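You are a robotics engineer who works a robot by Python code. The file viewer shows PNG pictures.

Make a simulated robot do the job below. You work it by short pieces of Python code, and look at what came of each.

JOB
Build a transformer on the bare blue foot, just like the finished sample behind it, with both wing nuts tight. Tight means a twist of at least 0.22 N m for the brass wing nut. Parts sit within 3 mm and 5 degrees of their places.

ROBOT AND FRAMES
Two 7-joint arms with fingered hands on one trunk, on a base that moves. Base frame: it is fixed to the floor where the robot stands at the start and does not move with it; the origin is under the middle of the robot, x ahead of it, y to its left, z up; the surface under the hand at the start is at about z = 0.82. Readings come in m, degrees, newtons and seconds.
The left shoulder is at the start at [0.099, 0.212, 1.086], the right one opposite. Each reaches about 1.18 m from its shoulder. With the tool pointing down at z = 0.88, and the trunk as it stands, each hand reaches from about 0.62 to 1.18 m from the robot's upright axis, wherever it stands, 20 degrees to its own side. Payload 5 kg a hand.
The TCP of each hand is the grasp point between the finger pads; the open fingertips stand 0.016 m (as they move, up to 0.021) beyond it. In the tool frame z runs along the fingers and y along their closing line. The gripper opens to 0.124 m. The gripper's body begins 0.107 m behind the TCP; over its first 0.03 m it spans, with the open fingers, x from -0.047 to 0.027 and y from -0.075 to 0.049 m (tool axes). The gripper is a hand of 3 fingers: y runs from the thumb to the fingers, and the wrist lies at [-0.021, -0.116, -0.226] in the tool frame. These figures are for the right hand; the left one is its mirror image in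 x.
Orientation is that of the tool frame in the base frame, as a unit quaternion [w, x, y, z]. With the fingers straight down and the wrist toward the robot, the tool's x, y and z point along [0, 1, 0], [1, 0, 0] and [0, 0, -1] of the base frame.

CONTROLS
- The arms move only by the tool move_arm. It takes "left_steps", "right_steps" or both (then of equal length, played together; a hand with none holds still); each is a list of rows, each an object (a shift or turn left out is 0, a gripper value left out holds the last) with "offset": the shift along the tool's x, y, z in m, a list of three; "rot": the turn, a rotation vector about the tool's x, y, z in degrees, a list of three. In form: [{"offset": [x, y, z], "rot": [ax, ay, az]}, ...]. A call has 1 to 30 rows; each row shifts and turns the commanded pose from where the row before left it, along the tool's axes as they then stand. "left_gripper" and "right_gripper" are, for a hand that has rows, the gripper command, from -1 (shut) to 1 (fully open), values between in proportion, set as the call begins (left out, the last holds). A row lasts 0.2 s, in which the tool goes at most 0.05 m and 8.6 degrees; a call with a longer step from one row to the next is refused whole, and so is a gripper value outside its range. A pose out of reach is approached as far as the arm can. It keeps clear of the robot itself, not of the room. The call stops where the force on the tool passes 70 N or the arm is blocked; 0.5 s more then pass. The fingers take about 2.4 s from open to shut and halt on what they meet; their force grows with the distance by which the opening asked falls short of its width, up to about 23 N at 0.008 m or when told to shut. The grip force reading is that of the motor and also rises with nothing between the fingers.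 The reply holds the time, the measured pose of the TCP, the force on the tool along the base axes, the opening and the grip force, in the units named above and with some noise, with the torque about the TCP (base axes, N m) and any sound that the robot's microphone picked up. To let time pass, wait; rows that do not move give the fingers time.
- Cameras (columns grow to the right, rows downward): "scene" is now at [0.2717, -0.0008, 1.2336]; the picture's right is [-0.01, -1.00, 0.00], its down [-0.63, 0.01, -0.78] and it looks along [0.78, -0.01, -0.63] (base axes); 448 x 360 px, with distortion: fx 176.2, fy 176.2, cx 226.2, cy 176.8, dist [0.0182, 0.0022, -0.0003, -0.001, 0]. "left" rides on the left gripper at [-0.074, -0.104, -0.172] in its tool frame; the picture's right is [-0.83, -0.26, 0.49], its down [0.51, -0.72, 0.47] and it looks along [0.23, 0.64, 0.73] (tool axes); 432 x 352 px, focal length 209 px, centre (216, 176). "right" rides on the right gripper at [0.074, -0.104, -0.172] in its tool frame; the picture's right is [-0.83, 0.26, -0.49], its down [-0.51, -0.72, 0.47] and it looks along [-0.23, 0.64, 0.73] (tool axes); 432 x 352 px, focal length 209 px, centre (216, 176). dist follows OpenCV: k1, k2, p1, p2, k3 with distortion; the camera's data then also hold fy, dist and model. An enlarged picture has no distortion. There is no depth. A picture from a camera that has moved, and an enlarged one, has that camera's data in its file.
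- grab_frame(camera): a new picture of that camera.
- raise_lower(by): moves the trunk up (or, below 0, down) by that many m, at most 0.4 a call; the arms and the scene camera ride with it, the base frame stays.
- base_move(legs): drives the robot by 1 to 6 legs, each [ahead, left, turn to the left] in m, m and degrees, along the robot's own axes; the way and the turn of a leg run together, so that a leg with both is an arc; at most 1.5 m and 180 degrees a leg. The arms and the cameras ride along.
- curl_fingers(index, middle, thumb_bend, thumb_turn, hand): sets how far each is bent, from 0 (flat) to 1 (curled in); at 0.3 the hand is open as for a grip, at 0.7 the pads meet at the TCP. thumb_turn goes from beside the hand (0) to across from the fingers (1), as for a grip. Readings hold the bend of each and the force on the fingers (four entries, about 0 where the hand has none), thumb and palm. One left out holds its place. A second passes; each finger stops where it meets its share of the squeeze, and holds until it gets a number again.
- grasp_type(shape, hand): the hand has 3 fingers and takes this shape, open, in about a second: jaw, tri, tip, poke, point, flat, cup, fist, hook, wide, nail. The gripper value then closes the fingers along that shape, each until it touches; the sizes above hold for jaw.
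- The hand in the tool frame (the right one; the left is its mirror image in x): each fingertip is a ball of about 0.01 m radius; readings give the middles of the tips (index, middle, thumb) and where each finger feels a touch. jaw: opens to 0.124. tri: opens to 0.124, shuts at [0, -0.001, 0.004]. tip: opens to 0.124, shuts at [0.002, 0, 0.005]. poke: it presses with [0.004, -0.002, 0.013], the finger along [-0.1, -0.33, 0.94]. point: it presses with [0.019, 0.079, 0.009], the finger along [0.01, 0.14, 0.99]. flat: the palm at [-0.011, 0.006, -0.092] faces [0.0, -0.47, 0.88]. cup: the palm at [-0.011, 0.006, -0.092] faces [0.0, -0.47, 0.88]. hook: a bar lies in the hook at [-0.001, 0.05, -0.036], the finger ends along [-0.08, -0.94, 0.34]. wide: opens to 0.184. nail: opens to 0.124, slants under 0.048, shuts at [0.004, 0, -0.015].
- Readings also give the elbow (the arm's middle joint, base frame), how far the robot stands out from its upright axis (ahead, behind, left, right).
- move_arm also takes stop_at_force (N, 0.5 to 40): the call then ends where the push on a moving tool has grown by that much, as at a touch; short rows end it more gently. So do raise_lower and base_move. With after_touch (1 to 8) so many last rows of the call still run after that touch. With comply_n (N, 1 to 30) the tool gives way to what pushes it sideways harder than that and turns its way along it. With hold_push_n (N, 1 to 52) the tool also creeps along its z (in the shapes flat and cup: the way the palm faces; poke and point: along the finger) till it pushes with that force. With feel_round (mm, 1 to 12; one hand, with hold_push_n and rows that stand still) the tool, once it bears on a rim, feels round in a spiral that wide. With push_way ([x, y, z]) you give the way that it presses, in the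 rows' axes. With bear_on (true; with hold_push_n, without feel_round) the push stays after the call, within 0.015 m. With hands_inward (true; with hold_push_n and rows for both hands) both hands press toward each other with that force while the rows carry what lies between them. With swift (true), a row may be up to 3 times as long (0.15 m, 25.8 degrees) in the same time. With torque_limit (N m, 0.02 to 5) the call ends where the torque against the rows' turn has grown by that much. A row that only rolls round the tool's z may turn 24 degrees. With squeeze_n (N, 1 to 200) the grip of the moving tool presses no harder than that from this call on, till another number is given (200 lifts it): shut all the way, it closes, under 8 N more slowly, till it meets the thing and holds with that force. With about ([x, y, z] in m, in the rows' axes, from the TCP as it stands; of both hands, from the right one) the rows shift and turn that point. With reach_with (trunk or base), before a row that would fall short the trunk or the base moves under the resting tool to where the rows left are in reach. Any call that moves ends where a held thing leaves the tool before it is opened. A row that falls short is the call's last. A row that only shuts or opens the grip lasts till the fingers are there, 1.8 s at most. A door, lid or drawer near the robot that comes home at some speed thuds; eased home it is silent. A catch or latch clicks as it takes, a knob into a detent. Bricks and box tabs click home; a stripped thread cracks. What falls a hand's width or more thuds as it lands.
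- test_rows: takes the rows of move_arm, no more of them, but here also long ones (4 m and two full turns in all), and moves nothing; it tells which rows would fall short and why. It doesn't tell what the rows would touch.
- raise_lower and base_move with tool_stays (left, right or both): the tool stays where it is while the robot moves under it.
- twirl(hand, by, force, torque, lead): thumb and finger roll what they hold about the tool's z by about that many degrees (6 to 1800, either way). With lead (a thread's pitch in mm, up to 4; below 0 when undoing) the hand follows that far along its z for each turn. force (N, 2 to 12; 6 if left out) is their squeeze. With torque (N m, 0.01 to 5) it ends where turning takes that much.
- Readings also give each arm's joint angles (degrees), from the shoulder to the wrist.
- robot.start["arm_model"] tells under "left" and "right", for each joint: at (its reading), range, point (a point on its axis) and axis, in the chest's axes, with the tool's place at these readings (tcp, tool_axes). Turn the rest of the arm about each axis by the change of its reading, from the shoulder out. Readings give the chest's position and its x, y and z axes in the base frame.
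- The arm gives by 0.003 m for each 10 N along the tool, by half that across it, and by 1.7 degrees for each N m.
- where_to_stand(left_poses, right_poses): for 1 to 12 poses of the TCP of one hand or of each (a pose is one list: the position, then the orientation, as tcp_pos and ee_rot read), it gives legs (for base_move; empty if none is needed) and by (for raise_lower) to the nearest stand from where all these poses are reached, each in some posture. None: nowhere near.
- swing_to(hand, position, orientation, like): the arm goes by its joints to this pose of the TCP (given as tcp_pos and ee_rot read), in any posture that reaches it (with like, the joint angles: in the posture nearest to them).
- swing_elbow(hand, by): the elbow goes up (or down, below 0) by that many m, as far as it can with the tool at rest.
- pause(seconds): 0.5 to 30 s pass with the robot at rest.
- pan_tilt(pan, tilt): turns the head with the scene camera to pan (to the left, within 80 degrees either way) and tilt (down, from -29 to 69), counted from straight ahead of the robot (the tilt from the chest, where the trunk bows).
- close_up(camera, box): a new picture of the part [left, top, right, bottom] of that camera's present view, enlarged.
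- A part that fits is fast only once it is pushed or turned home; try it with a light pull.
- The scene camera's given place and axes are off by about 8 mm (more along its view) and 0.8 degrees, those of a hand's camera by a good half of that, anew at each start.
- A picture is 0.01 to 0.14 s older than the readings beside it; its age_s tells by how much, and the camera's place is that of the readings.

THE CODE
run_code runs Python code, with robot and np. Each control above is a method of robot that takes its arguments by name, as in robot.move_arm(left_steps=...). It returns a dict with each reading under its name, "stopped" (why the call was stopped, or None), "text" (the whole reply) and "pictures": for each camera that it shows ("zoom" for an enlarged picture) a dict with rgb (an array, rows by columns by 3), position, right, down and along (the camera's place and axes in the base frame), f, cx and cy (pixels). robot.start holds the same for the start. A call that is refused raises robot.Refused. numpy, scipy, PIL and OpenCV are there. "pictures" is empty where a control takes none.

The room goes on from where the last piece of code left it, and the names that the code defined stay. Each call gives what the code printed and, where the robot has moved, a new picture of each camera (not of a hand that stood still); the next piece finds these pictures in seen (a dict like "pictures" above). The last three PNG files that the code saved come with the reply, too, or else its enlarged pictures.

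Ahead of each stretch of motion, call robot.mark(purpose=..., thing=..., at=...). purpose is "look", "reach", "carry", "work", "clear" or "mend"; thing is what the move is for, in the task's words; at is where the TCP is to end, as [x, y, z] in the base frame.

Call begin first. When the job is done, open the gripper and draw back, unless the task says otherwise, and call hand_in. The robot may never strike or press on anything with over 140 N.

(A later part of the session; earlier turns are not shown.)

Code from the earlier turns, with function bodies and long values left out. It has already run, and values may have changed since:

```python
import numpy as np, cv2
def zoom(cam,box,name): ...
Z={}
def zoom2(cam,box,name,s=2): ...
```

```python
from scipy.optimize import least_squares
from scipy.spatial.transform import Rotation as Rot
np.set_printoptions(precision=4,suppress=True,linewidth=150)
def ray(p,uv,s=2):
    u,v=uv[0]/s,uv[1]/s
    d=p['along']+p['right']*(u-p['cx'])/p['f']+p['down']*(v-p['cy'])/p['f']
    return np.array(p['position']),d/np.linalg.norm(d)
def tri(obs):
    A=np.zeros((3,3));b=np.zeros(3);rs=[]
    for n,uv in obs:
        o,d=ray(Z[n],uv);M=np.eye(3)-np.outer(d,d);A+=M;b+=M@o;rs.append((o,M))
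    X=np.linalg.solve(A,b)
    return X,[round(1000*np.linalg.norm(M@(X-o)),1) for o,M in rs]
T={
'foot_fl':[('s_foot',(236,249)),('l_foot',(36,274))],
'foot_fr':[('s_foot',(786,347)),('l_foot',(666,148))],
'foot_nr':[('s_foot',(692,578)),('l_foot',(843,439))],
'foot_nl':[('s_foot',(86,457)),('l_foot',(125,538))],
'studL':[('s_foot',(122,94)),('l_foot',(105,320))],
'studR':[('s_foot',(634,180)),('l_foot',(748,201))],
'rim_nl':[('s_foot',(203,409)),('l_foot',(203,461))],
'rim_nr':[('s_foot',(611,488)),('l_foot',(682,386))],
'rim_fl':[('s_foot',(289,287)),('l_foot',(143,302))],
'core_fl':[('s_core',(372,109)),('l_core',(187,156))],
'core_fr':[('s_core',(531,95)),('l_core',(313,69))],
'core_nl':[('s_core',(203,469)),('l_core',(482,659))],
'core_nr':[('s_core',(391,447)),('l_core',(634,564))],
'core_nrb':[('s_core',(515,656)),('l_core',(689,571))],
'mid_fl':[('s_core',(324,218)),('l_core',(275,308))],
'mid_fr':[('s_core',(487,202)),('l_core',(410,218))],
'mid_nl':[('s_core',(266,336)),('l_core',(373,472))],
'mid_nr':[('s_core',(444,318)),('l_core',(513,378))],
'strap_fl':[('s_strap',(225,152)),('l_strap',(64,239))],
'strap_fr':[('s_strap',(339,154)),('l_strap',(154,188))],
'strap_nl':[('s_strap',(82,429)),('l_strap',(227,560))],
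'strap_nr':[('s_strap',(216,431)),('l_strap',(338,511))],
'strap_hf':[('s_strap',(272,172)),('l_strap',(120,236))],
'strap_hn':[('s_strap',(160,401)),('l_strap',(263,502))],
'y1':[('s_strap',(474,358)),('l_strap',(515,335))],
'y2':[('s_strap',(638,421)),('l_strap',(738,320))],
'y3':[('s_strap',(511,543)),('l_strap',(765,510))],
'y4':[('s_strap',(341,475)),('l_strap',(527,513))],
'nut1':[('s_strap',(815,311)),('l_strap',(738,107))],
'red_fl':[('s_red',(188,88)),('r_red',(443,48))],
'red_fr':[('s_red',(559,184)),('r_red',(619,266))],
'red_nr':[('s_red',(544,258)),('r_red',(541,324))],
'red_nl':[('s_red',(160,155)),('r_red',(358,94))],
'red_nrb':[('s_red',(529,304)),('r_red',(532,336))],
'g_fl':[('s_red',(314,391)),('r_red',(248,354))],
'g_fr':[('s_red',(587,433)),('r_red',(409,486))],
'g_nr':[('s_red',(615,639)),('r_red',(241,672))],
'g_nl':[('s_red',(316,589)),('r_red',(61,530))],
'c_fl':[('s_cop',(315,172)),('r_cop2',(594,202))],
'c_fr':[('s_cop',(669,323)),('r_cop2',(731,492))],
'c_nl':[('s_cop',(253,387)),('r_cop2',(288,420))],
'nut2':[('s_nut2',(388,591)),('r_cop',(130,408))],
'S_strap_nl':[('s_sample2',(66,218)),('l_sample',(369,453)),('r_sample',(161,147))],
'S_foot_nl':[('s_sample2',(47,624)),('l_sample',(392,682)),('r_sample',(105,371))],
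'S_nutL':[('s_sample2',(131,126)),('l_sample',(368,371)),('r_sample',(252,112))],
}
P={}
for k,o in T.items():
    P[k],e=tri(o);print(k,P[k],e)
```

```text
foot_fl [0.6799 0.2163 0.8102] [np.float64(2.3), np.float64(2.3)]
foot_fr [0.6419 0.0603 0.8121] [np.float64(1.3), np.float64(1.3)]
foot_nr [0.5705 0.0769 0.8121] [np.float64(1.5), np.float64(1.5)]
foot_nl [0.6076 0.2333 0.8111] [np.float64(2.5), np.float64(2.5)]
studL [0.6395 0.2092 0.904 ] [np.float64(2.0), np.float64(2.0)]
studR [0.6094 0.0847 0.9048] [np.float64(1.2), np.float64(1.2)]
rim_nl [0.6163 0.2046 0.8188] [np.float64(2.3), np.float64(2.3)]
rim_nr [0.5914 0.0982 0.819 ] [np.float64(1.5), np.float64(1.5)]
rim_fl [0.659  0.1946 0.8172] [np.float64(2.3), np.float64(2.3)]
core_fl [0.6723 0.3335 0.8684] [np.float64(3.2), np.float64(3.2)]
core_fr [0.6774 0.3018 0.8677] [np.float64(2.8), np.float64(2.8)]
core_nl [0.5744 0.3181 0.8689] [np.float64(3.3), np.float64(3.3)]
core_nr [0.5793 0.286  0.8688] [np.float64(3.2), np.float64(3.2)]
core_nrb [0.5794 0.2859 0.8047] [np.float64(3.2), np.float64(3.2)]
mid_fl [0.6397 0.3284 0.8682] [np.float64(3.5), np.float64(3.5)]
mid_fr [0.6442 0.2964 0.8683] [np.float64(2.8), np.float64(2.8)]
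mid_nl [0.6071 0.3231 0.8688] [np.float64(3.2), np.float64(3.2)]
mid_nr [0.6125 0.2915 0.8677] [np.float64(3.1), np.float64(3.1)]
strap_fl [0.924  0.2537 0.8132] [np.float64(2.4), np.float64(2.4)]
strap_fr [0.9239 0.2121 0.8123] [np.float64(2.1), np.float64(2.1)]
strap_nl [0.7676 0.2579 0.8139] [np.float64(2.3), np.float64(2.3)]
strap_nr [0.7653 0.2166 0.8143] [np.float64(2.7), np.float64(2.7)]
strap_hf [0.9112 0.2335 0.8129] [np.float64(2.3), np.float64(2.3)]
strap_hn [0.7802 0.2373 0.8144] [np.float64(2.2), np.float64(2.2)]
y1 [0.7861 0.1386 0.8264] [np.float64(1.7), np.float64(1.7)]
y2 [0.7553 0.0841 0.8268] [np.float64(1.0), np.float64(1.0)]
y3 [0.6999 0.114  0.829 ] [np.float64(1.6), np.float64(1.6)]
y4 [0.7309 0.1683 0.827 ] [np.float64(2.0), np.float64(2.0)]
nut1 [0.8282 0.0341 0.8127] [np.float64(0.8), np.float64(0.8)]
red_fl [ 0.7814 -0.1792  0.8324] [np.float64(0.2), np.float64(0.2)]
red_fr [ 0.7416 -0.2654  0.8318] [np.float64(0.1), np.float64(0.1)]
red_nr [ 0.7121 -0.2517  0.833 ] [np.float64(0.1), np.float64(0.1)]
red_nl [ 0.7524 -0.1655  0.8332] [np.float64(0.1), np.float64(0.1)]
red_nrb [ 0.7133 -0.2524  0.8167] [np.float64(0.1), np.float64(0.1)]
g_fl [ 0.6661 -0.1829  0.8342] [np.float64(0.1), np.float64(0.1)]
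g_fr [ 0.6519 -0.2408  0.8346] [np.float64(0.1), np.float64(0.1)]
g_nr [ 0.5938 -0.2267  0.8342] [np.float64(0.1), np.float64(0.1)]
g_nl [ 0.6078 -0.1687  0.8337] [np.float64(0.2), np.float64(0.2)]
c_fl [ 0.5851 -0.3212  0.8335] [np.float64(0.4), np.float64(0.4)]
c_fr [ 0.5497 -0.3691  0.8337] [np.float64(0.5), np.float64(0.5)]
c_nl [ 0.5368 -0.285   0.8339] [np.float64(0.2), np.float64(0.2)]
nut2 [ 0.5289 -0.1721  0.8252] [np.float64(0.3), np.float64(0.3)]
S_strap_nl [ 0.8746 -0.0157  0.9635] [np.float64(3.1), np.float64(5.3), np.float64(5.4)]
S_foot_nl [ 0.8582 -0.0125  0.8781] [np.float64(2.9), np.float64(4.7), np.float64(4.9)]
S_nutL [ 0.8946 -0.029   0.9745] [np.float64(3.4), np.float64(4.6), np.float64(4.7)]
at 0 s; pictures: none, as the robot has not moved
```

```python
src=r'''
import numpy as np, cv2
from PIL import Image, ImageDraw
from scipy.optimize import least_squares
from scipy.spatial.transform import Rotation as Rot
from scipy import ndimage
PR={}   # values
PRI={}  # priors (mean, sigma)
def setp(n,v,s=None):
    PR[n]=float(v)
    if s is not None: PRI[n]=(float(v),s)
for c,st,sr in (('scene',0.008,0.8),('left',0.004,0.45),('right',0.004,0.45)):
    for i in range(3):
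        setp(f'{c}.t{i}',0,st*(1.3 if (i==2 and c=='scene') else 0.8)); setp(f'{c}.r{i}',0,sr*0.8)
    setp(f'{c}.f',0,0.002)
for n,v,s in [('zt',0.82,0.006),('fw',0.072,.005),('fl',0.157,.005),('fh',0.005,.002),('rw',0.043,.004),('rl',0.107,.004),('rh',0.008,.003),
  ('iw',0.036,.003),('il',0.100,.003),('sy',0.063,.004),('sh',0.097,.005),('sr',0.003,.001),
  ('T',0.032,.002),('L',0.096,.003),('H',0.064,.003),('leg',0.016,.001),('mid',0.032,.002),('yoke',0.016,.002),('bh',0.016,.002),
  ('yW',0.060,.003),('yL',0.060,.003),('yw',0.035,.003),('yl',0.035,.003),('yh',0.022,.004),
  ('cW',0.060,.003),('cL',0.060,.003),('cw',0.035,.003),('cl',0.035,.003),('ch',0.018,.004),('ft',0.0012,.0005),
  ('gW',0.060,.003),('gL',0.060,.003),('gw',0.035,.003),('gl',0.035,.003),('gh',0.003,.001),
  ('pw',0.040,.003),('pl',0.153,.005),('pt',0.003,.001),('lh',0.008,.003),('ll',0.096,.005),('lt',0.002,.001),('hr',0.004,.001),
  ('nr',0.007,.002),('nh',0.009,.003),('ni',0.003,.001),('wr',0.017,.003),('wh',0.021,.004),('wt',0.003,.001)]:
    setp(n,v,s)
OBJ={}  # instance -> dict(kind, parent)
def addobj(name,kind,x,y,z,yaw,parent=None,tilt=False,ontable=False):
    OBJ[name]=dict(kind=kind,parent=parent,ontable=ontable)
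    setp(name+'.x',x,0.05);setp(name+'.y',y,0.05);setp(name+'.z',z,0.05);setp(name+'.a',yaw,30)
    setp(name+'.rx',0,5);setp(name+'.ry',0,5)
def rotz(a):
    a=np.radians(a);c,s=np.cos(a),np.sin(a);return np.array([[c,-s,0],[s,c,0],[0,0,1.]])
def rv(v):
    v=np.radians(np.asarray(v,float));t=np.linalg.norm(v)
    if t<1e-12:return np.eye(3)
    k=v/t;K=np.array([[0,-k[2],k[1]],[k[2],0,-k[0]],[-k[1],k[0],0]]);return np.eye(3)+np.sin(t)*K+(1-np.cos(t))*K@K
def pose(name,p):
    o=OBJ[name]
    z=p['zt'] if o['ontable'] else p[name+'.z']
    t=np.array([p[name+'.x'],p[name+'.y'],z]);R=rotz(p[name+'.a'])@rv([p[name+'.rx'],p[name+'.ry'],0])
    if o['parent']:
        R0,t0=pose(o['parent'],p);return R0@R,t0+R0@t
    return R,t
def rect(w,l,z,y0=0,x0=0):
    c=[(x0+w/2,y0+l/2,z),(x0+w/2,y0-l/2,z),(x0-w/2,y0-l/2,z),(x0-w/2,y0+l/2,z)]
    return [(c[i],c[(i+1)%4]) for i in range(4)]
def verts(w,l,z0,z1,y0=0):
    return [((sx*w/2,y0+sy*l/2,z0),(sx*w/2,y0+sy*l/2,z1)) for sx in (1,-1) for sy in (1,-1)]
def box(w,l,z0,z1,y0=0,x0=0): return ((x0-w/2,y0-l/2,z0),(x0+w/2,y0+l/2,z1))
def ring(W,L,w,l,z0,z1):
    return [box((W-w)/2,L,z0,z1,0,s*(W+w)/4) for s in (1,-1)]+[box(W,(L-l)/2,z0,z1,s*(L+l)/4) for s in (1,-1)]
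def circ(r,z,y0=0,n=16):
    c=[(r*np.cos(2*np.pi*i/n),y0+r*np.sin(2*np.pi*i/n),z) for i in range(n)]
    return [(c[i],c[(i+1)%n]) for i in range(n)]
def geom(kind,p):
    E=[];B=[];C=[]   # edges, boxes, cylinders (y0,r,z0,z1)
    if kind=='foot':
        fh=p['fh'];z=fh+p['rh']
        E=rect(p['fw'],p['fl'],fh)+rect(p['rw'],p['rl'],z)+rect(p['rw'],p['rl'],fh)+rect(p['fw'],p['fl'],0)+rect(p['iw'],p['il'],z)
        B=[box(p['fw'],p['fl'],0,fh)]+ring(p['rw'],p['rl'],p['iw'],p['il'],fh,z)
        for s in (1,-1):
            C.append((s*p['sy'],p['sr'],fh+0.003,p['sh']-0.002));B.append(box(p['sr']*1.5,p['sr']*1.5,fh,p['sh'],s*p['sy']))
    elif kind=='core':
        T,L,H,g,m,yk=p['T'],p['L'],p['H'],p['leg'],p['mid'],p['yoke']
        for y0,l in ((0,m),((L-g)/2,g),(-(L-g)/2,g)):
            E+=rect(T,l,H,y0)+verts(T,l,yk,H,y0);B.append(box(T,l,yk,H,y0))
        E+=verts(T,L,0,yk)+rect(T,L,0);B.append(box(T,L,0,yk))
    elif kind in('yel','cop'):
        k=kind[0];W,L,w,l,h=p[k+'W'],p[k+'L'],p[k+'w'],p[k+'l'],p[k+'h'];ft=p['ft']
        E=rect(W,L,h)+rect(w,l,h)+rect(W,L,0)
        B=ring(W,L,w,l,h-ft,h)+ring(W,L,w,l,0,ft)+ring(W-0.005,L-0.005,w,l,0,h)
    elif kind=='green':
        W,L,w,l,h=p['gW'],p['gL'],p['gw'],p['gl'],p['gh']
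        E=rect(W,L,h)+rect(w,l,h)+rect(W,L,0);B=ring(W,L,w,l,0,h)
    elif kind=='bar':
        E=rect(p['T'],p['L'],p['bh'])+rect(p['T'],p['L'],0)+verts(p['T'],p['L'],0,p['bh']);B=[box(p['T'],p['L'],0,p['bh'])]
    elif kind=='strap':
        z0=p['lh'];z1=z0+p['pt']
        E=rect(p['pw'],p['pl'],z1)+rect(p['pw'],p['pl'],z0)+circ(p['hr'],z1,p['sy'])+circ(p['hr'],z1,-p['sy'])
        E+=[((s*p['pw']/2,-p['ll']/2,0),(s*p['pw']/2,p['ll']/2,0)) for s in (1,-1)]
        B=[box(p['pw'],p['pl'],z0,z1)]+[box(p['lt'],p['ll'],0,z0,0,s*(p['pw']-p['lt'])/2) for s in (1,-1)]
    elif kind=='nut':
        E=circ(p['ni'],p['nh'])+circ(p['nr'],p['nh'])+circ(p['nr'],0)
        B=[box(p['nr']*1.4,p['nr']*1.4,0,p['nh']),box(p['nr']*1.8,p['nr']*.8,0,p['nh']),box(p['nr']*.8,p['nr']*1.8,0,p['nh'])]+[box(p['wt'],p['wr']-p['nr']+.002,0.004,p['wh'],s*(p['wr']+p['nr']-.002)/2) for s in (1,-1)]
    return np.array(E,float).reshape(-1,2,3),np.array(B,float),C
VIEW={}  # name -> dict(cam, pic, stand)
def addview(name,cam,pic,stand,sig=(0.0003,0.06)):
    VIEW[name]=dict(cam=cam,pic=pic,stand=stand)
    k=f'{stand}.{cam}'
    if k+'.t0' not in PR:
        for i in range(3):
            setp(k+f'.t{i}',0,sig[0]);setp(k+f'.r{i}',0,sig[1])
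STAND={}
def campose(vn,p):
    v=VIEW[vn];c=v['cam'];k=v['stand']+'.'+c
    if k not in STAND:
        pic=v['pic'];R=np.array([pic['right'],pic['down'],pic['along']],float).T
        u,_,w=np.linalg.svd(R);STAND[k]=(u@w,np.array(pic['position'],float))
    R,t=STAND[k]
    t=t+R@np.array([p[f'{c}.t{i}']+p[f'{k}.t{i}'] for i in range(3)])
    R=R@rv([p[f'{c}.r{i}']+p[f'{k}.r{i}'] for i in range(3)])
    return R,t
def proj(vn,X,p):
    R,t=campose(vn,p);pic=VIEW[vn]['pic'];Y=(np.atleast_2d(X)-t)@R
    f=pic['f']*(1+p[VIEW[vn]['cam']+'.f'])
    return np.c_[pic['cx']+f*Y[:,0]/Y[:,2],pic['cy']+f*Y[:,1]/Y[:,2]]
def vray(vn,uv,s=2,p=None):
    p=p or PR
    R,t=campose(vn,p);pic=VIEW[vn]['pic'];f=pic['f']*(1+p[VIEW[vn]['cam']+'.f'])
    d=R@np.array([(uv[0]/s-pic['cx'])/f,(uv[1]/s-pic['cy'])/f,1]);return t,d/np.linalg.norm(d)
def onz(vn,uv,z,s=2):
    o,d=vray(vn,uv,s);return o+d*(z-o[2])/d[2]
def tri2(obs,s=2):
    A=np.zeros((3,3));b=np.zeros(3);rs=[]
    for n,uv in obs:
        o,d=vray(n,uv,s);M=np.eye(3)-np.outer(d,d);A+=M;b+=M@o;rs.append((o,M))
    X=np.linalg.solve(A,b)
    return X,[float(round(1000*np.linalg.norm(M@(X-o)),1)) for o,M in rs]
def occluded(X,o,objs,p,eps=0.0004):
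    occ=np.zeros(len(X),bool)
    for n in objs:
        R,t=pose(n,p);B=geom(OBJ[n]['kind'],p)[1]
        Xl=(X-t)@R;ol=(o-t)@R;d=ol-Xl;d[np.abs(d)<1e-9]=1e-9
        for lo,hi in B:
            e=np.minimum(eps,(hi-lo)*0.3)
            a=(lo+e-Xl)/d;b=(hi-e-Xl)/d
            t0=np.minimum(a,b).max(1);t1=np.maximum(a,b).min(1)
            occ|=(t1>np.maximum(t0,0))&(t0<1)
    return occ
def world_edges(n,vn,p,g=None):
    R,t=pose(n,p);E,B,C=g or geom(OBJ[n]['kind'],p)
    E=E@R.T+t
    if C:
        o=campose(vn,p)[1];ex=[]
        for y0,r,z0,z1 in C:
            a=R@np.array([0,y0,z0])+t;b=R@np.array([0,y0,z1])+t
            s=np.cross(b-a,a-o);s/=np.linalg.norm(s)
            ex+=[(a+r*s,b+r*s),(a-r*s,b-r*s)]
        E=np.concatenate([E,np.array(ex)])
    return E
def samples(vn,n,objs,p,step=7):
    E=world_edges(n,vn,p);ids=[];ts=[]
    a=proj(vn,E[:,0],p);b=proj(vn,E[:,1],p)
    for i in range(len(E)):
        m=int(min(40,max(1,np.linalg.norm(a[i]-b[i])/step)))
        for j in range(m):
            ids.append(i);ts.append(0.06+0.88*(j+.5)/m)
    ids=np.array(ids);ts=np.array(ts)
    X=E[ids,0]*(1-ts[:,None])+E[ids,1]*ts[:,None]
    uv=proj(vn,X,p);d=(b-a)[ids];d/=np.linalg.norm(d,axis=1)[:,None]+1e-9
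    h,w=VIEW[vn]['pic']['rgb'].shape[:2]
    ok=(~occluded(X,campose(vn,p)[1],objs,p))&(uv[:,0]>5)&(uv[:,0]<w-5)&(uv[:,1]>5)&(uv[:,1]<h-5)
    for poly in VIEW[vn].get('masks',[]):
        P_=np.array(poly,np.float32)/2
        ok&=np.array([cv2.pointPolygonTest(P_,(float(u),float(v)),False)<0 for u,v in uv])
    return ids[ok],ts[ok],uv[ok],d[ok]
EOBS={}  # (view,obj)->(ids,ts,uv,normal)
POBS=[]  # (view,obj,fn,uv2,sigma)
def match(vn,n,objs,win=3,thr=6,skip=()):
    ids,ts,uv,d=samples(vn,n,objs,PR)
    if len(ids)==0: EOBS.pop((vn,n),None);return 0
    v=VIEW[vn]
    if 'sm' not in v: v['sm']=ndimage.gaussian_filter(v['pic']['rgb'].astype(float),(0.6,0.6,0))
    im=v['sm'];nr=np.c_[-d[:,1],d[:,0]];ss=np.arange(-win-1,win+1.01,0.25)
    pr=0
    for k in (-2,-1,0,1,2):
        q=uv[:,None,:]+nr[:,None,:]*ss[None,:,None]+d[:,None,:]*k-0.5
        pr=pr+np.stack([ndimage.map_coordinates(im[...,c],[q[...,1],q[...,0]],order=1,mode='nearest') for c in range(3)],-1)/5
    g=np.linalg.norm(pr[:,4:]-pr[:,:-4],axis=2);s2=ss[2:-2]
    keep=[];out=[]
    for i in range(len(ids)):
        if ids[i] in skip: continue
        gi=g[i];pk=[j for j in range(1,len(gi)-1) if gi[j]>=gi[j-1] and gi[j]>gi[j+1] and gi[j]>thr]
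        if not pk: continue
        j=max(pk,key=lambda j:gi[j]*np.exp(-0.5*(s2[j]/(0.6*win))**2))
        den=gi[j-1]-2*gi[j]+gi[j+1];s=s2[j]+(0.125*(gi[j-1]-gi[j+1])/den if den else 0)
        keep.append(i);out.append(uv[i]+nr[i]*s)
    if not keep: EOBS.pop((vn,n),None);return 0
    EOBS[(vn,n)]=(ids[keep],ts[keep],np.array(out),nr[keep]);return len(keep)
class Track(dict):
    def __init__(s,*a):super().__init__(*a);s.used=set()
    def __getitem__(s,k):s.used.add(k);return dict.__getitem__(s,k)
def eres(key,p,se):
    vn,n=key;ids,ts,uv,nr=EOBS[key];E=world_edges(n,vn,p)
    X=E[ids,0]*(1-ts[:,None])+E[ids,1]*ts[:,None]
    return ((proj(vn,X,p)-uv)*nr).sum(1)/se
def pres(o,p):
    vn,n,fn,uv,s=o;R,t=pose(n,p)
    return (proj(vn,R@np.array(fn(p),float)+t,p)[0]-np.array(uv)/2)/s
EXTRA=[]
def solve(free,ekeys=None,pobs=None,se=1.5,iters=6,verbose=True,extra=None):
    ekeys=list(EOBS) if ekeys is None else [k for k in ekeys if k in EOBS];pobs=POBS if pobs is None else pobs
    blocks=[(lambda p,k=k:eres(k,p,se),0.4) for k in ekeys]+[(lambda p,o=o:pres(o,p),2.0) for o in pobs]+[(f,100.) for f in (EXTRA if extra is None else extra)]
    deps=[]
    for f,_ in blocks:
        t=Track(PR);f(t);deps.append([k for k in free if k in t.used])
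    free=[k for k in free if any(k in d for d in deps)];ix={k:i for i,k in enumerate(free)}
    sg=np.array([PRI[k][1] for k in free]);mu=np.array([PRI[k][0] for k in free])
    for it in range(iters):
        x=np.array([PR[k] for k in free]);Hs=np.eye(len(free));g=(x-mu)/sg;rs=[]
        for (f,c),d in zip(blocks,deps):
            r=np.atleast_1d(f(PR));rs.append(r)
            if not d: continue
            J=np.zeros((len(r),len(d)))
            for j,k in enumerate(d):
                h=PRI[k][1]*1e-3;o=PR[k];PR[k]=o+h;J[:,j]=(np.atleast_1d(f(PR))-r)*1e3;PR[k]=o
            cc=c*(8 if it==0 and c>1 else 1)
            w=1/(1+(r/cc)**2);ii=[ix[k] for k in d]
            Hs[np.ix_(ii,ii)]+=J.T@(J*w[:,None]);g[ii]+=J.T@(w*r)
        dx=-np.linalg.solve(Hs,g)
        for k,v in zip(free,x+dx*sg):PR[k]=float(v)
    sd=np.sqrt(np.diag(np.linalg.inv(Hs)))*sg
    if verbose:
        if ekeys:print('edge med px',np.median(np.abs(np.concatenate(rs[:len(ekeys)])))*se,'n',sum(len(r) for r in rs[:len(ekeys)]))
        if pobs:print('pt rms',np.sqrt(np.mean(np.concatenate(rs[len(ekeys):len(ekeys)+len(pobs)])**2)))
    return dict(zip(free,sd))
def overlay(vn,objs,fn=None,s=2,occ=None):
    im=Image.fromarray(VIEW[vn]['pic']['rgb']);im=im.resize((im.width*s,im.height*s),Image.LANCZOS);D=ImageDraw.Draw(im)
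    for n in objs:
        ids,ts,uv,d=samples(vn,n,occ or objs,PR,step=3)
        for u,v in uv*s:D.rectangle([u-1,v-1,u,v],fill=(255,0,255))
    im.save((fn or vn)+'.png');return im
def okeys(n,tilt=False): return [n+'.'+k for k in (['x','y','z','a']+(['rx','ry'] if tilt else []))]
def show(n,sd=None):
    R,t=pose(n,PR);print(n,np.round(t,4),'yaw %.2f'%np.degrees(np.arctan2(R[1,0],R[0,0])),'up',np.round(np.degrees(R[:2,2]),2),'' if sd is None else [round(float(sd.get(k,0))*(1000 if k[-2:] in('.x','.y','.z') else 1),2) for k in okeys(n,True)])
'''
open('fit.py','w').write(src);exec(src)
camof={'s':'scene','l':'left','r':'right'}
for k,v in Z.items(): addview(k,camof[k[0]],v,'st0')
addobj('foot','foot',0.62,0.145,0,-13.6,ontable=True)
addobj('core','core',0.62,0.305,0,-81,ontable=True)
addobj('yel','yel',0.735,0.125,0,-28.4,ontable=True)
addobj('strap','strap',0.835,0.23,0,-91.6,ontable=True)
addobj('bar','bar',0.747,-0.215,0,-24.8,ontable=True)
addobj('green','green',0.63,-0.205,0.831,-13.7)
addobj('cop','cop',0.543,-0.327,0,-36.9,ontable=True)
addobj('nut1','nut',0.82,0.034,0,0,ontable=True)
addobj('nut2','nut',0.529,-0.172,0,0,ontable=True)
addobj('Sfoot','foot',0.88,-0.10,0.875,-13.6)
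addobj('Sstrap','strap',0,0,0.077,0,parent='Sfoot')
def cp(obj,W,L,z,sx,sy):
    return obj,(lambda p:(sx*p[W]/2,sy*p[L]/2,sum(p[k] for k in z)))
M={'foot_fl':cp('foot','fw','fl',['fh'],1,1),'foot_fr':cp('foot','fw','fl',['fh'],1,-1),'foot_nr':cp('foot','fw','fl',['fh'],-1,-1),'foot_nl':cp('foot','fw','fl',['fh'],-1,1),
'studL':('foot',lambda p:(0,p['sy'],p['sh'])),'studR':('foot',lambda p:(0,-p['sy'],p['sh'])),
'rim_nl':cp('foot','rw','rl',['fh','rh'],-1,1),'rim_nr':cp('foot','rw','rl',['fh','rh'],-1,-1),'rim_fl':cp('foot','rw','rl',['fh','rh'],1,1),
'core_fl':cp('core','T','L',['H'],-1,1),'core_fr':cp('core','T','L',['H'],1,1),'core_nl':cp('core','T','L',['H'],-1,-1),'core_nr':cp('core','T','L',['H'],1,-1),'core_nrb':cp('core','T','L',[],1,-1),
'mid_fl':cp('core','T','mid',['H'],-1,1),'mid_fr':cp('core','T','mid',['H'],1,1),'mid_nl':cp('core','T','mid',['H'],-1,-1),'mid_nr':cp('core','T','mid',['H'],1,-1),
'strap_fl':cp('strap','pw','pl',['lh','pt'],-1,1),'strap_fr':cp('strap','pw','pl',['lh','pt'],1,1),'strap_nl':cp('strap','pw','pl',['lh','pt'],-1,-1),'strap_nr':cp('strap','pw','pl',['lh','pt'],1,-1),
'strap_hf':('strap',lambda p:(0,p['sy'],p['lh']+p['pt'])),'strap_hn':('strap',lambda p:(0,-p['sy'],p['lh']+p['pt'])),
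'y1':cp('yel','yW','yL',['yh'],1,1),'y2':cp('yel','yW','yL',['yh'],1,-1),'y3':cp('yel','yW','yL',['yh'],-1,-1),'y4':cp('yel','yW','yL',['yh'],-1,1),
'nut1':('nut1',lambda p:(0,0,p['nh'])),'nut2':('nut2',lambda p:(0,0,p['nh'])),
'red_fl':cp('bar','T','L',['bh'],1,1),'red_fr':cp('bar','T','L',['bh'],1,-1),'red_nr':cp('bar','T','L',['bh'],-1,-1),'red_nl':cp('bar','T','L',['bh'],-1,1),'red_nrb':cp('bar','T','L',[],-1,-1),
'g_fl':cp('green','gW','gL',['gh'],1,1),'g_fr':cp('green','gW','gL',['gh'],1,-1),'g_nr':cp('green','gW','gL',['gh'],-1,-1),'g_nl':cp('green','gW','gL',['gh'],-1,1),
'c_fl':cp('cop','cW','cL',['ch'],1,1),'c_fr':cp('cop','cW','cL',['ch'],1,-1),'c_nl':cp('cop','cW','cL',['ch'],-1,1),
'S_strap_nl':cp('Sstrap','pw','pl',['lh','pt'],-1,1),'S_foot_nl':cp('Sfoot','fw','fl',['fh'],-1,1),'S_nutL':('Sstrap',lambda p:(0,p['sy'],p['lh']+p['pt']+p['nh']))}
POBS.clear()
for k,o in T.items():
    for vn,uv in o: POBS.append((vn,M[k][0],M[k][1],uv,0.7))
def addp(vn,m,uv,s=0.7): POBS.append((vn,m[0],m[1],uv,s))
addp('s_cop',cp('cop','cW','cL',['ch'],-1,-1),(634,567));addp('s_cop',cp('cop','cW','cL',[],-1,-1),(584,624));addp('s_cop',cp('cop','cW','cL',[],-1,1),(215,446))
addp('s_strap',cp('yel','yW','yL',[],-1,-1),(523,605));addp('s_strap',cp('yel','yW','yL',[],-1,1),(355,534))
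addp('s_foot',cp('foot','fw','fl',[],-1,-1),(690,591));addp('s_foot',cp('foot','fw','fl',[],-1,1),(91,469))
addp('s_core',cp('core','T','L',[],-1,-1),(345,677));addp('s_red',cp('bar','T','L',[],-1,1),(151,201))
addp('s_sample2',cp('Sstrap','pw','pl',['lh','pt'],-1,-1),(822,222));addp('r_sample',cp('Sstrap','pw','pl',['lh','pt'],-1,-1),(629,445));addp('r_sample',cp('Sstrap','pw','pl',['lh','pt'],1,-1),(686,377))
addp('l_sample',cp('Sstrap','pw','pl',['lh','pt'],1,1),(285,399));addp('l_sample',cp('Sfoot','fw','fl',['fh'],1,1),(258,575))
addp('s_sample2',cp('Sfoot','fw','fl',['fh'],-1,-1),(784,632));addp('r_sample',cp('Sfoot','fw','fl',['fh'],-1,-1),(543,637));addp('r_sample',cp('Sfoot','fw','fl',['fh'],1,-1),(638,515))
addp('s_sample2',cp('Sfoot','fw','fl',['fh'],1,1),(50,460));addp('s_sample2',cp('Sfoot','fw','fl',['fh'],1,-1),(730,464))
addp('s_red',cp('green','gw','gl',['gh'],1,1),(373,437));addp('s_red',cp('green','gw','gl',['gh'],1,-1),(534,463));addp('s_red',cp('green','gw','gl',['gh'],-1,-1),(548,581));addp('s_red',cp('green','gw','gl',['gh'],-1,1),(377,553))
addp('s_red',cp('green','gW','gL',[],-1,-1),(611,650))
addp('s_cop',cp('cop','cw','cl',['ch'],1,1),(374,245));addp('s_cop',cp('cop','cw','cl',['ch'],1,-1),(586,337));addp('s_cop',cp('cop','cw','cl',['ch'],-1,-1),(561,475));addp('s_cop',cp('cop','cw','cl',['ch'],-1,1),(341,373))
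addp('l_strap',cp('yel','yw','yl',['yh'],1,1),(563,368));addp('l_strap',cp('yel','yw','yl',['yh'],1,-1),(694,360));addp('l_strap',cp('yel','yw','yl',['yh'],-1,-1),(707,469));addp('l_strap',cp('yel','yw','yl',['yh'],-1,1),(571,472))
addp('l_foot',cp('foot','iw','il',['fh','rh'],1,1),(162,314));addp('l_foot',cp('foot','iw','il',['fh','rh'],1,-1),(578,232));addp('l_foot',cp('foot','iw','il',['fh','rh'],-1,-1),(652,373));addp('l_foot',cp('foot','iw','il',['fh','rh'],-1,1),(212,446))
DIMS=[k for k in PR if '.' not in k]
def camkeys(): return [k for k in PR if k.split('.')[0] in ('scene','left','right') or k.count('.')==2]
free=DIMS+camkeys()+sum([okeys(n) for n in OBJ if n!='Sstrap'],[])+['Sstrap.z']
sd=solve(free,iters=10)
for n in OBJ: show(n,sd)
print({k:(round(PR[k]*1000,1),round(sd.get(k,0)*1000,1)) for k in DIMS})
print({k:round(PR[k],4) for k in camkeys()})
```

```text
pt rms 0.7019049164433223
foot [0.6193 0.1492 0.8151] yaw -13.22 up [0. 0.] [2.47, 2.42, 0.0, 0.23, 0.0, 0.0]
core [0.6197 0.3088 0.8151] yaw -81.27 up [0. 0.] [2.65, 2.93, 0.0, 0.25, 0.0, 0.0]
yel [0.7338 0.1291 0.8151] yaw -28.82 up [0. 0.] [2.73, 2.49, 0.0, 0.29, 0.0, 0.0]
strap [0.8318 0.2352 0.8151] yaw -91.82 up [0. 0.] [3.18, 2.92, 0.0, 0.25, 0.0, 0.0]
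bar [ 0.7518 -0.2122  0.8151] yaw -24.87 up [0. 0.] [2.92, 2.77, 0.0, 0.29, 0.0, 0.0]
green [ 0.6329 -0.2017  0.8303] yaw -13.44 up [0. 0.] [2.58, 2.61, 3.33, 0.27, 0.0, 0.0]
cop [ 0.5454 -0.325   0.8151] yaw -36.24 up [0. 0.] [2.68, 3.04, 0.0, 0.26, 0.0, 0.0]
nut1 [0.8155 0.0395 0.8151] yaw 0.00 up [0. 0.] [3.04, 2.54, 0.0, 30.0, 0.0, 0.0]
nut2 [ 0.5308 -0.1689  0.8151] yaw 0.00 up [0. 0.] [2.46, 2.49, 0.0, 30.0, 0.0, 0.0]
Sfoot [ 0.8887 -0.0884  0.8763] yaw -1.42 up [0. 0.] [3.3, 2.7, 3.14, 0.25, 0.0, 0.0]
Sstrap [ 0.8887 -0.0884  0.9568] yaw -1.42 up [0. 0.] [0.0, 0.0, 0.87, 0.0, 0.0, 0.0]
{'zt': (815.1, np.float64(3.4)), 'fw': (72.0, np.float64(0.5)), 'fl': (157.3, np.float64(1.0)), 'fh': (6.1, np.float64(0.4)), 'rw': (42.1, np.float64(0.4)), 'rl': (107.0, np.float64(0.7)), 'rh': (7.1, np.float64(0.4)), 'iw': (34.6, np.float64(0.4)), 'il': (99.4, np.float64(0.7)), 'sy': (62.6, np.float64(0.4)), 'sh': (98.1, np.float64(0.7)), 'sr': (3.0, 0), 'T': (31.7, np.float64(0.2)), 'L': (96.4, np.float64(0.6)), 'H': (63.4, np.float64(0.5)), 'leg': (16.0, 0), 'mid': (31.6, np.float64(0.3)), 'yoke': (16.0, 0), 'bh': (15.4, np.float64(0.4)), 'yW': (60.5, np.float64(0.5)), 'yL': (60.6, np.float64(0.5)), 'yw': (35.1, np.float64(0.5)), 'yl': (35.3, np.float64(0.4)), 'yh': (23.3, np.float64(0.4)), 'cW': (60.4, np.float64(0.4)), 'cL': (60.3, np.float64(0.4)), 'cw': (35.1, np.float64(0.4)), 'cl': (35.5, np.float64(0.3)), 'ch': (18.9, np.float64(0.3)), 'ft': (1.2, 0), 'gW': (60.6, np.float64(0.5)), 'gL': (60.4, np.float64(0.4)), 'gw': (35.1, np.float64(0.5)), 'gl': (35.2, np.float64(0.4)), 'gh': (3.5, np.float64(0.4)), 'pw': (40.3, np.float64(0.4)), 'pl': (151.3, np.float64(1.0)), 'pt': (3.0, np.float64(1.0)), 'lh': (8.2, np.float64(1.1)), 'll': (96.0, 0), 'lt': (2.0, 0), 'hr': (4.0, 0),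 'nr': (7.0, 0), 'nh': (10.3, np.float64(0.3)), 'ni': (3.0, 0), 'wr': (17.0, 0), 'wh': (21.0, 0), 'wt': (3.0, 0)}
{'scene.t0': -0.0032, 'scene.r0': -0.3835, 'scene.t1': -0.0058, 'scene.r1': -0.2696, 'scene.t2': -0.0043, 'scene.r2': -0.0578, 'scene.f': 0.0005, 'left.t0': 0.0028, 'left.r0': -0.0905, 'left.t1': 0.0012, 'left.r1': 0.0905, 'left.t2': 0.0013, 'left.r2': 0.2099, 'left.f': 0.0, 'right.t0': 0.001, 'right.r0': 0.2909, 'right.t1': -0.0017, 'right.r1': -0.1268, 'right.t2': -0.0021, 'right.r2': 0.1886, 'right.f': 0.0007, 'st0.scene.t0': -0.0, 'st0.scene.r0': -0.0034, 'st0.scene.t1': -0.0, 'st0.scene.r1': -0.0024, 'st0.scene.t2': -0.0, 'st0.scene.r2': -0.0005, 'st0.left.t0': 0.0, 'st0.left.r0': -0.0025, 'st0.left.t1': 0.0, 'st0.left.r1': 0.0025, 'st0.left.t2': 0.0, 'st0.left.r2': 0.0058, 'st0.right.t0': 0.0, 'st0.right.r0': 0.0081, 'st0.right.t1': -0.0, 'st0.right.r1': -0.0035, 'st0.right.t2': -0.0, 'st0.right.r2': 0.0052}
at 0 s; pictures: none, as the robot has not moved
```

```python
addobj('Score','core',0,0,0.006,0,parent='Sfoot');addobj('Syel','yel',0,0,0.022,0,parent='Sfoot');addobj('Sgreen','green',0,0,0.0455,0,parent='Sfoot');addobj('Scop','cop',0,0,0.049,0,parent='Sfoot');addobj('Sbar','bar',0,0,0.070,0,parent='Sfoot')
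addobj('Snut1','nut',0,0.0626,0.0915,0,parent='Sfoot');addobj('Snut2','nut',0,-0.0626,0.0915,90,parent='Sfoot')
ALL=list(OBJ)
VS={'s_foot':['foot'],'l_foot':['foot'],'s_core':['core'],'l_core':['core'],'l_strap':['strap','yel'],'s_strap':['strap','yel'],'s_red':['bar','green'],'r_red':['bar','green'],'s_cop':['cop'],'r_cop2':['cop'],'s_nut2':['green'],
 's_sample2':['Sfoot','Sstrap'],'l_sample':['Sfoot','Sstrap'],'r_sample':['Sfoot','Sstrap']}
for it,w in enumerate((2.5,2)):
    for vn,os_ in VS.items():
        for n in os_: match(vn,n,ALL,win=w)
    sd=solve(free,iters=4)
print({k:(round(PR[k]*1000,1)) for k in DIMS})
for n in ['foot','core','yel','strap','bar','green','cop','nut1','nut2','Sfoot','Sstrap']: show(n,sd)
overlay('s_sample2',[n for n in ALL if n[0]=='S'],'o1');overlay('s_foot',['foot','yel'],'o2');overlay('s_strap',['strap','yel','nut1'],'o3')
for i in range(4):
    r=robot.grab_frame(camera='left');print(list(r.keys())[:8], r['pictures']['left']['position'], r.get('left_tcp_pos'), r.get('left_ee_rot'))
```

```text
edge med px 0.27705043655672434 n 3946
pt rms 0.7856238165187505
edge med px 0.2636010390398107 n 3934
pt rms 0.8041430007606346
{'zt': 815.5, 'fw': 72.1, 'fl': 157.3, 'fh': 5.7, 'rw': 42.1, 'rl': 106.9, 'rh': 7.2, 'iw': 34.8, 'il': 99.0, 'sy': 62.8, 'sh': 97.9, 'sr': 2.7, 'T': 31.9, 'L': 96.5, 'H': 63.4, 'leg': 15.6, 'mid': 31.8, 'yoke': 16.0, 'bh': 15.6, 'yW': 60.6, 'yL': 60.7, 'yw': 35.1, 'yl': 35.2, 'yh': 23.3, 'cW': 60.4, 'cL': 60.2, 'cw': 35.5, 'cl': 35.6, 'ch': 19.1, 'ft': 1.2, 'gW': 60.4, 'gL': 60.3, 'gw': 35.3, 'gl': 35.2, 'gh': 3.9, 'pw': 40.3, 'pl': 151.5, 'pt': 3.6, 'lh': 8.3, 'll': 96.0, 'lt': 2.0, 'hr': 3.8, 'nr': 7.0, 'nh': 10.2, 'ni': 3.0, 'wr': 17.0, 'wh': 21.0, 'wt': 3.0}
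foot [0.6197 0.1496 0.8155] yaw -13.24 up [0. 0.] [2.38, 2.37, 0.0, 0.22, 0.0, 0.0]
core [0.62   0.3093 0.8155] yaw -81.32 up [0. 0.] [2.59, 2.87, 0.0, 0.23, 0.0, 0.0]
yel [0.734  0.1294 0.8155] yaw -28.83 up [0. 0.] [2.64, 2.44, 0.0, 0.27, 0.0, 0.0]
strap [0.8317 0.2355 0.8155] yaw -91.83 up [0. 0.] [3.07, 2.86, 0.0, 0.24, 0.0, 0.0]
bar [ 0.7521 -0.2126  0.8155] yaw -24.86 up [0. 0.] [2.79, 2.7, 0.0, 0.26, 0.0, 0.0]
green [ 0.6332 -0.2021  0.8302] yaw -13.41 up [0. 0.] [2.48, 2.55, 3.26, 0.25, 0.0, 0.0]
cop [ 0.5456 -0.3254  0.8155] yaw -36.29 up [0. 0.] [2.58, 2.96, 0.0, 0.24, 0.0, 0.0]
nut1 [0.8157 0.0395 0.8155] yaw 0.00 up [0. 0.] [2.92, 2.48, 0.0, 30.0, 0.0, 0.0]
nut2 [ 0.531  -0.1694  0.8155] yaw 0.00 up [0. 0.] [2.35, 2.42, 0.0, 30.0, 0.0, 0.0]
Sfoot [ 0.8891 -0.0886  0.8774] yaw -1.43 up [0. 0.] [3.19, 2.65, 3.04, 0.23, 0.0, 0.0]
Sstrap [ 0.8891 -0.0886  0.9567] yaw -1.43 up [0. 0.] [0.0, 0.0, 0.51, 0.0, 0.0, 0.0]
['stopped', 'text', 'taken', 'pictures'] [0.5448 0.2227 1.3302] None None
['stopped', 'text', 'taken', 'pictures'] [0.5448 0.2227 1.3302] None None
['stopped', 'text', 'taken', 'pictures'] [0.5448 0.2227 1.3302] None None
['stopped', 'text', 'taken', 'pictures'] [0.5448 0.2227 1.3302] None None
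at 0 s; pictures: o1.png, o2.png, o3.png
```

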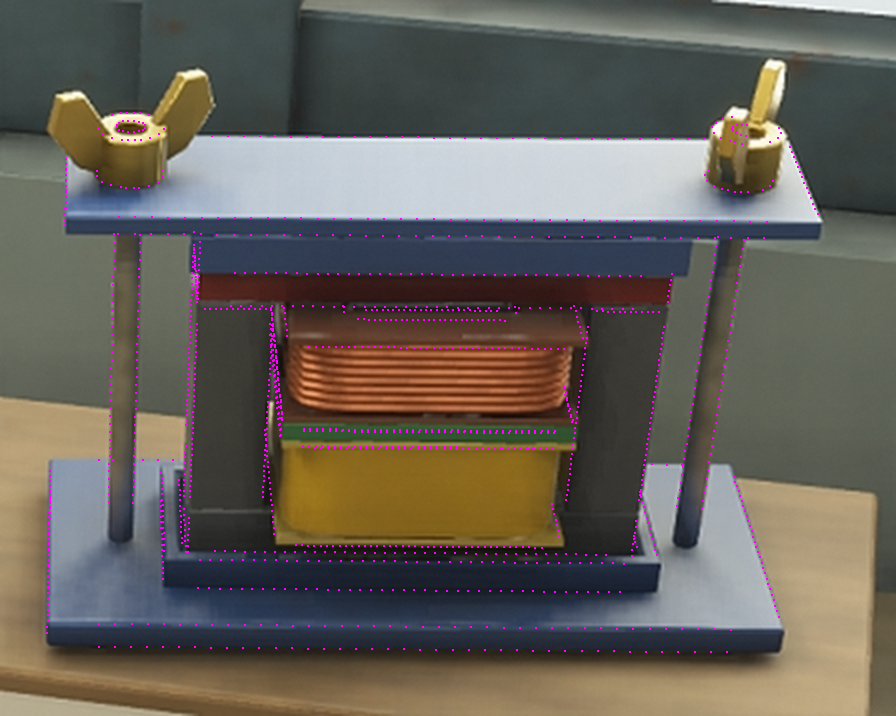

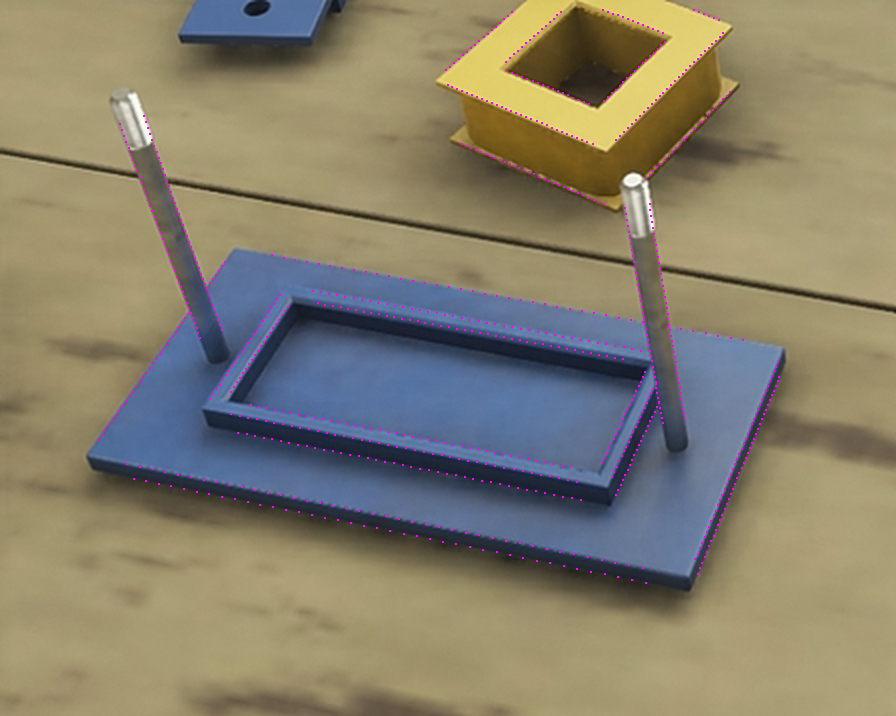

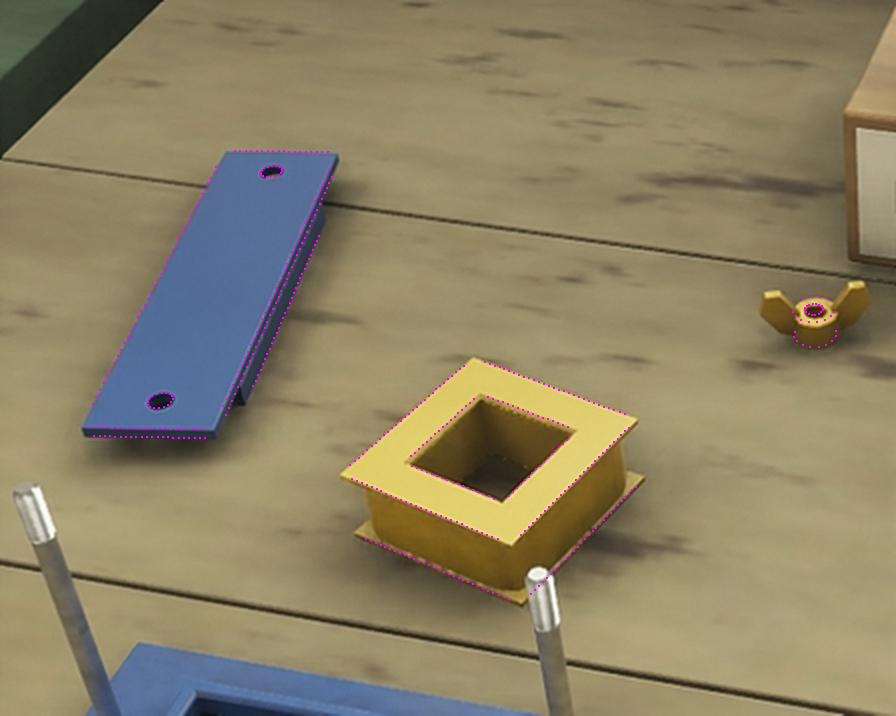

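```python
def Rdown(yaw):
    a=np.radians(yaw);c,s=np.cos(a),np.sin(a)
    return np.array([[-s,c,0],[c,s,0],[0,0,-1.]])
def q_of(R):
    x,y,z,w=Rot.from_matrix(R).as_quat();return [float(w),float(x),float(y),float(z)]
def R_of(q): return Rot.from_quat([q[1],q[2],q[3],q[0]]).as_matrix()
def ps(x,y,z,yaw): return [x,y,z]+q_of(Rdown(yaw))
Lp={'core':ps(0.62,0.309,0.86,-81.3),'coreup':ps(0.62,0.309,0.96,-81.3),'foot':ps(0.62,0.15,0.85,-13.2),'footup':ps(0.62,0.15,0.98,-13.2),'yel':ps(0.734,0.129,0.83,-28.8),'strap':ps(0.832,0.2355,0.83,-91.8),'nut1':ps(0.816,0.04,0.83,0),'studL':ps(0.634,0.211,0.93,-13),'studL2':ps(0.634,0.211,0.93,-70)}
Rp={'green':ps(0.633,-0.202,0.835,76.6),'cop':ps(0.5456,-0.325,0.83,-36.3),'cop2':ps(0.5456,-0.325,0.83,53.7),'bar':ps(0.752,-0.2126,0.83,-24.9),'foot':ps(0.62,0.15,0.86,-13.2),'footup':ps(0.62,0.15,0.96,-13.2),'nut2':ps(0.531,-0.169,0.83,70),'studR':ps(0.605,0.088,0.93,30)}
for h,D in (('left',Lp),('right',Rp)):
    for k,v in D.items():
        r=robot.where_to_stand(**{h+'_poses':[v]});print(h,k,r['text'])
print(robot.where_to_stand(left_poses=list(Lp.values()),right_poses=list(Rp.values()))['text'])
```

```text
left core legs: []
by: 0.0
left coreup legs: []
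by: 0.0
left foot legs: []
by: 0.0
left footup legs: []
by: 0.0
left yel legs: []
by: 0.0
left strap legs: [[0.075, 0.0, 0.0]]
by: 0.0
left nut1 legs: []
by: 0.0
left studL legs: []
by: 0.0
left studL2 legs: []
by: 0.0
right green legs: []
by: 0.0
right cop legs: []
by: 0.1
right cop2 legs: []
by: 0.0
right bar legs: []
by: 0.0
right foot legs: []
by: 0.0
right footup legs: []
by: 0.0
right nut2 legs: []
by: 0.0
right studR legs: []
by: 0.0
legs: [[0.0, 0.0, -15.0]]
by: 0.0
at 0 s; pictures: scene
```

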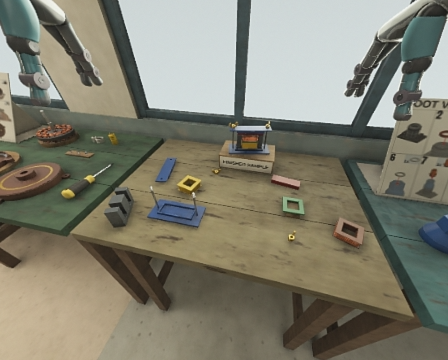

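```python
AM=robot.start['arm_model']
last=robot.start
def chest(r=None):
    r=r or last
    return np.array(r['chest axes'],float).T,np.array(r['chest position'],float)
def fk(h,q,ch=None):
    m=AM[h];R=np.eye(3);t=np.zeros(3);pts=[]
    for i in range(7):
        ax=np.array(m['axis'][i]);ax/=np.linalg.norm(ax);p0=np.array(m['point'][i])
        pts.append(R@p0+t)
        Ri=rv(ax*(q[i]-m['at'][i]));t=t+R@(p0-Ri@p0);R=R@Ri
    Rc,tc=ch or chest()
    return Rc@R@np.array(m['tool_axes']).T,Rc@(R@np.array(m['tcp'])+t)+tc,np.array(pts)@Rc.T+tc
for h in('left','right'):
    R,t,pts=fk(h,last[h+'_joint angles']);print(h,t,np.round(R,2).tolist(),pts[3],pts[5])
def ik(h,p,R,q0,ch=None,wm=0.0):
    rg=np.array(AM[h]['range']);mid=rg.mean(1);hw=(rg[:,1]-rg[:,0])/2
    def f(q):
        Rq,t,_=fk(h,q,ch)
        return np.r_[(t-p)*1000,Rot.from_matrix(Rq@R.T).as_rotvec()*300,0.005*(q-q0),1.0*((q-mid)/hw)**8]
    s=least_squares(f,np.clip(q0,rg[:,0]+.1,rg[:,1]-.1),bounds=(rg[:,0],rg[:,1]),max_nfev=60)
    e=f(s.x);return s.x,np.linalg.norm(e[:6]),fk(h,s.x,ch)[2]
def chk(h,x,y,z,yaw,ch=None,q0=None):
    q,e,pts=ik(h,np.array([x,y,z]),Rdown(yaw),np.array(last[h+'_joint angles'] if q0 is None else q0),ch)
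    rg=np.array(AM[h]['range']);mg=np.minimum(q-rg[:,0],rg[:,1]-q)
    print(h,(x,y,z,yaw),'err %.1f'%e,np.round(q).astype(int),'margin',int(mg.min()),'j',mg.argmin()+1,'elbow',np.round(pts[3],2));return q
for a in [(0.62,0.309,0.86,-81.3),(0.62,0.309,0.98,-81.3),(0.62,0.309,0.86,98.7),(0.62,0.15,0.85,-13.2),(0.62,0.15,0.98,-13.2),(0.734,0.129,0.83,-28.8),(0.832,0.2355,0.83,-91.8),(0.832,0.2355,0.83,88.2),(0.816,0.04,0.83,0),(0.816,0.04,0.83,-45),(0.634,0.211,0.93,20),(0.634,0.211,0.93,-70)]: chk('left',*a)
for a in [(0.633,-0.202,0.835,76.6),(0.633,-0.202,0.835,-13.4),(0.5456,-0.325,0.83,-36.3),(0.5456,-0.325,0.83,53.7),(0.752,-0.2126,0.83,-24.9),(0.62,0.15,0.86,-13.2),(0.62,0.15,0.96,-13.2),(0.531,-0.169,0.83,70),(0.531,-0.169,0.83,-20),(0.605,0.088,0.93,30),(0.605,0.088,0.93,70)]: chk('right',*a)
```

```text
left [0.6493 0.2949 1.1578] [[-0.0, 1.0, -0.0], [1.0, 0.0, 0.0], [0.0, -0.0, -1.0]] [0.3979 0.585  1.0585] [0.5335 0.3161 1.3833]
right [ 0.6395 -0.2925  1.1356] [[0.0, 1.0, 0.0], [1.0, -0.0, -0.0], [-0.0, 0.0, -1.0]] [ 0.3819 -0.5988  1.0532] [ 0.5236 -0.3135  1.361 ]
left (0.62, 0.309, 0.86, -81.3) err 0.0 [ 75  64 -26 113 103 -85 -43] margin 30 j 6 elbow [0.26 0.63 0.93]
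left (0.62, 0.309, 0.98, -81.3) err 0.0 [ 93  66 -34 111 111 -90 -37] margin 25 j 6 elbow [0.3  0.64 0.99]
left (0.62, 0.309, 0.86, 98.7) err 0.0 [ 154   49 -124  121   89 -106  163] margin 8 j 7 elbow [0.4  0.55 1.23]
left (0.62, 0.15, 0.85, -13.2) err 0.0 [ 94  56 -55 136  51 -87  56] margin 8 j 4 elbow [0.36 0.59 0.95]
left (0.62, 0.15, 0.98, -13.2) err 0.0 [116  57 -60 134  68 -91  58] margin 10 j 4 elbow [0.39 0.59 1.05]
left (0.734, 0.129, 0.83, -28.8) err 0.0 [ 91  47 -50 117  56 -79  28] margin 27 j 4 elbow [0.4  0.54 0.9 ]
left (0.832, 0.2355, 0.83, -91.8) err 0.0 [101  40 -49  76  98 -91 -62] margin 24 j 6 elbow [0.46 0.5  0.94]
left (0.832, 0.2355, 0.83, 88.2) err 0.0 [ 142   31 -117   88   81 -101  141] margin 14 j 6 elbow [0.52 0.43 1.18]
left (0.816, 0.04, 0.83, 0) err 0.0 [105  33 -67 105  42 -89  62] margin 26 j 6 elbow [0.5  0.44 0.95]
left (0.816, 0.04, 0.83, -45) err 0.0 [ 97  33 -52  99  62 -76   7] margin 39 j 6 elbow [0.47 0.45 0.9 ]
left (0.634, 0.211, 0.93, 20) err 0.0 [ 123   59  -75  134   59 -101   89] margin 9 j 4 elbow [0.37 0.6  1.08]
left (0.634, 0.211, 0.93, -70) err 0.0 [ 89  57 -34 119  95 -85 -17] margin 25 j 4 elbow [0.34 0.6  0.94]
right (0.633, -0.202, 0.835, 76.6) err 91.5 [ 168   53 -147  130 -101   23 -172] margin 0 j 3 elbow [ 0.35 -0.58  1.27]
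right (0.633, -0.202, 0.835, -13.4) err 0.0 [ 110   60  -76  135 -132   93  -95] margin 8 j 4 elbow [ 0.36 -0.61  1.02]
right (0.5456, -0.325, 0.83, -36.3) err 5.6 [  90   74  -56  144 -133  104  -84] margin 0 j 4 elbow [ 0.24 -0.66  1.01]
right (0.5456, -0.325, 0.83, 53.7) err 61.4 [ 170   84 -141  137 -101   48 -172] margin 0 j 7 elbow [ 0.17 -0.69  1.12]
right (0.752, -0.2126, 0.83, -24.9) err 0.0 [ 111   51  -75  117 -134   95  -95] margin 20 j 6 elbow [ 0.42 -0.56  1.01]
right (0.62, 0.15, 0.86, -13.2) err 0.0 [ 138   11 -100  116 -116   95  -62] margin 19 j 6 elbow [ 0.57 -0.27  1.18]
right (0.62, 0.15, 0.96, -13.2) err 0.0 [ 146   13  -95  115 -107   97  -66] margin 18 j 6 elbow [ 0.55 -0.28  1.24]
right (0.531, -0.169, 0.83, 70) err 33.7 [ 170   60 -146  139  -97   28 -172] margin 0 j 1 elbow [ 0.31 -0.61  1.24]
right (0.531, -0.169, 0.83, -20) err 24.7 [ 104   53  -71  144 -132  111  -82] margin 0 j 4 elbow [ 0.39 -0.57  0.98]
right (0.605, 0.088, 0.93, 30) err 0.0 [ 119   29  -73  127 -120   88 -117] margin 17 j 4 elbow [ 0.53 -0.42  1.04]
right (0.605, 0.088, 0.93, 70) err 0.0 [ 123   35  -78  120  -97   65 -164] margin 8 j 7 elbow [ 0.51 -0.46  1.07]
at 0 s; pictures: none, as the robot has not moved
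```

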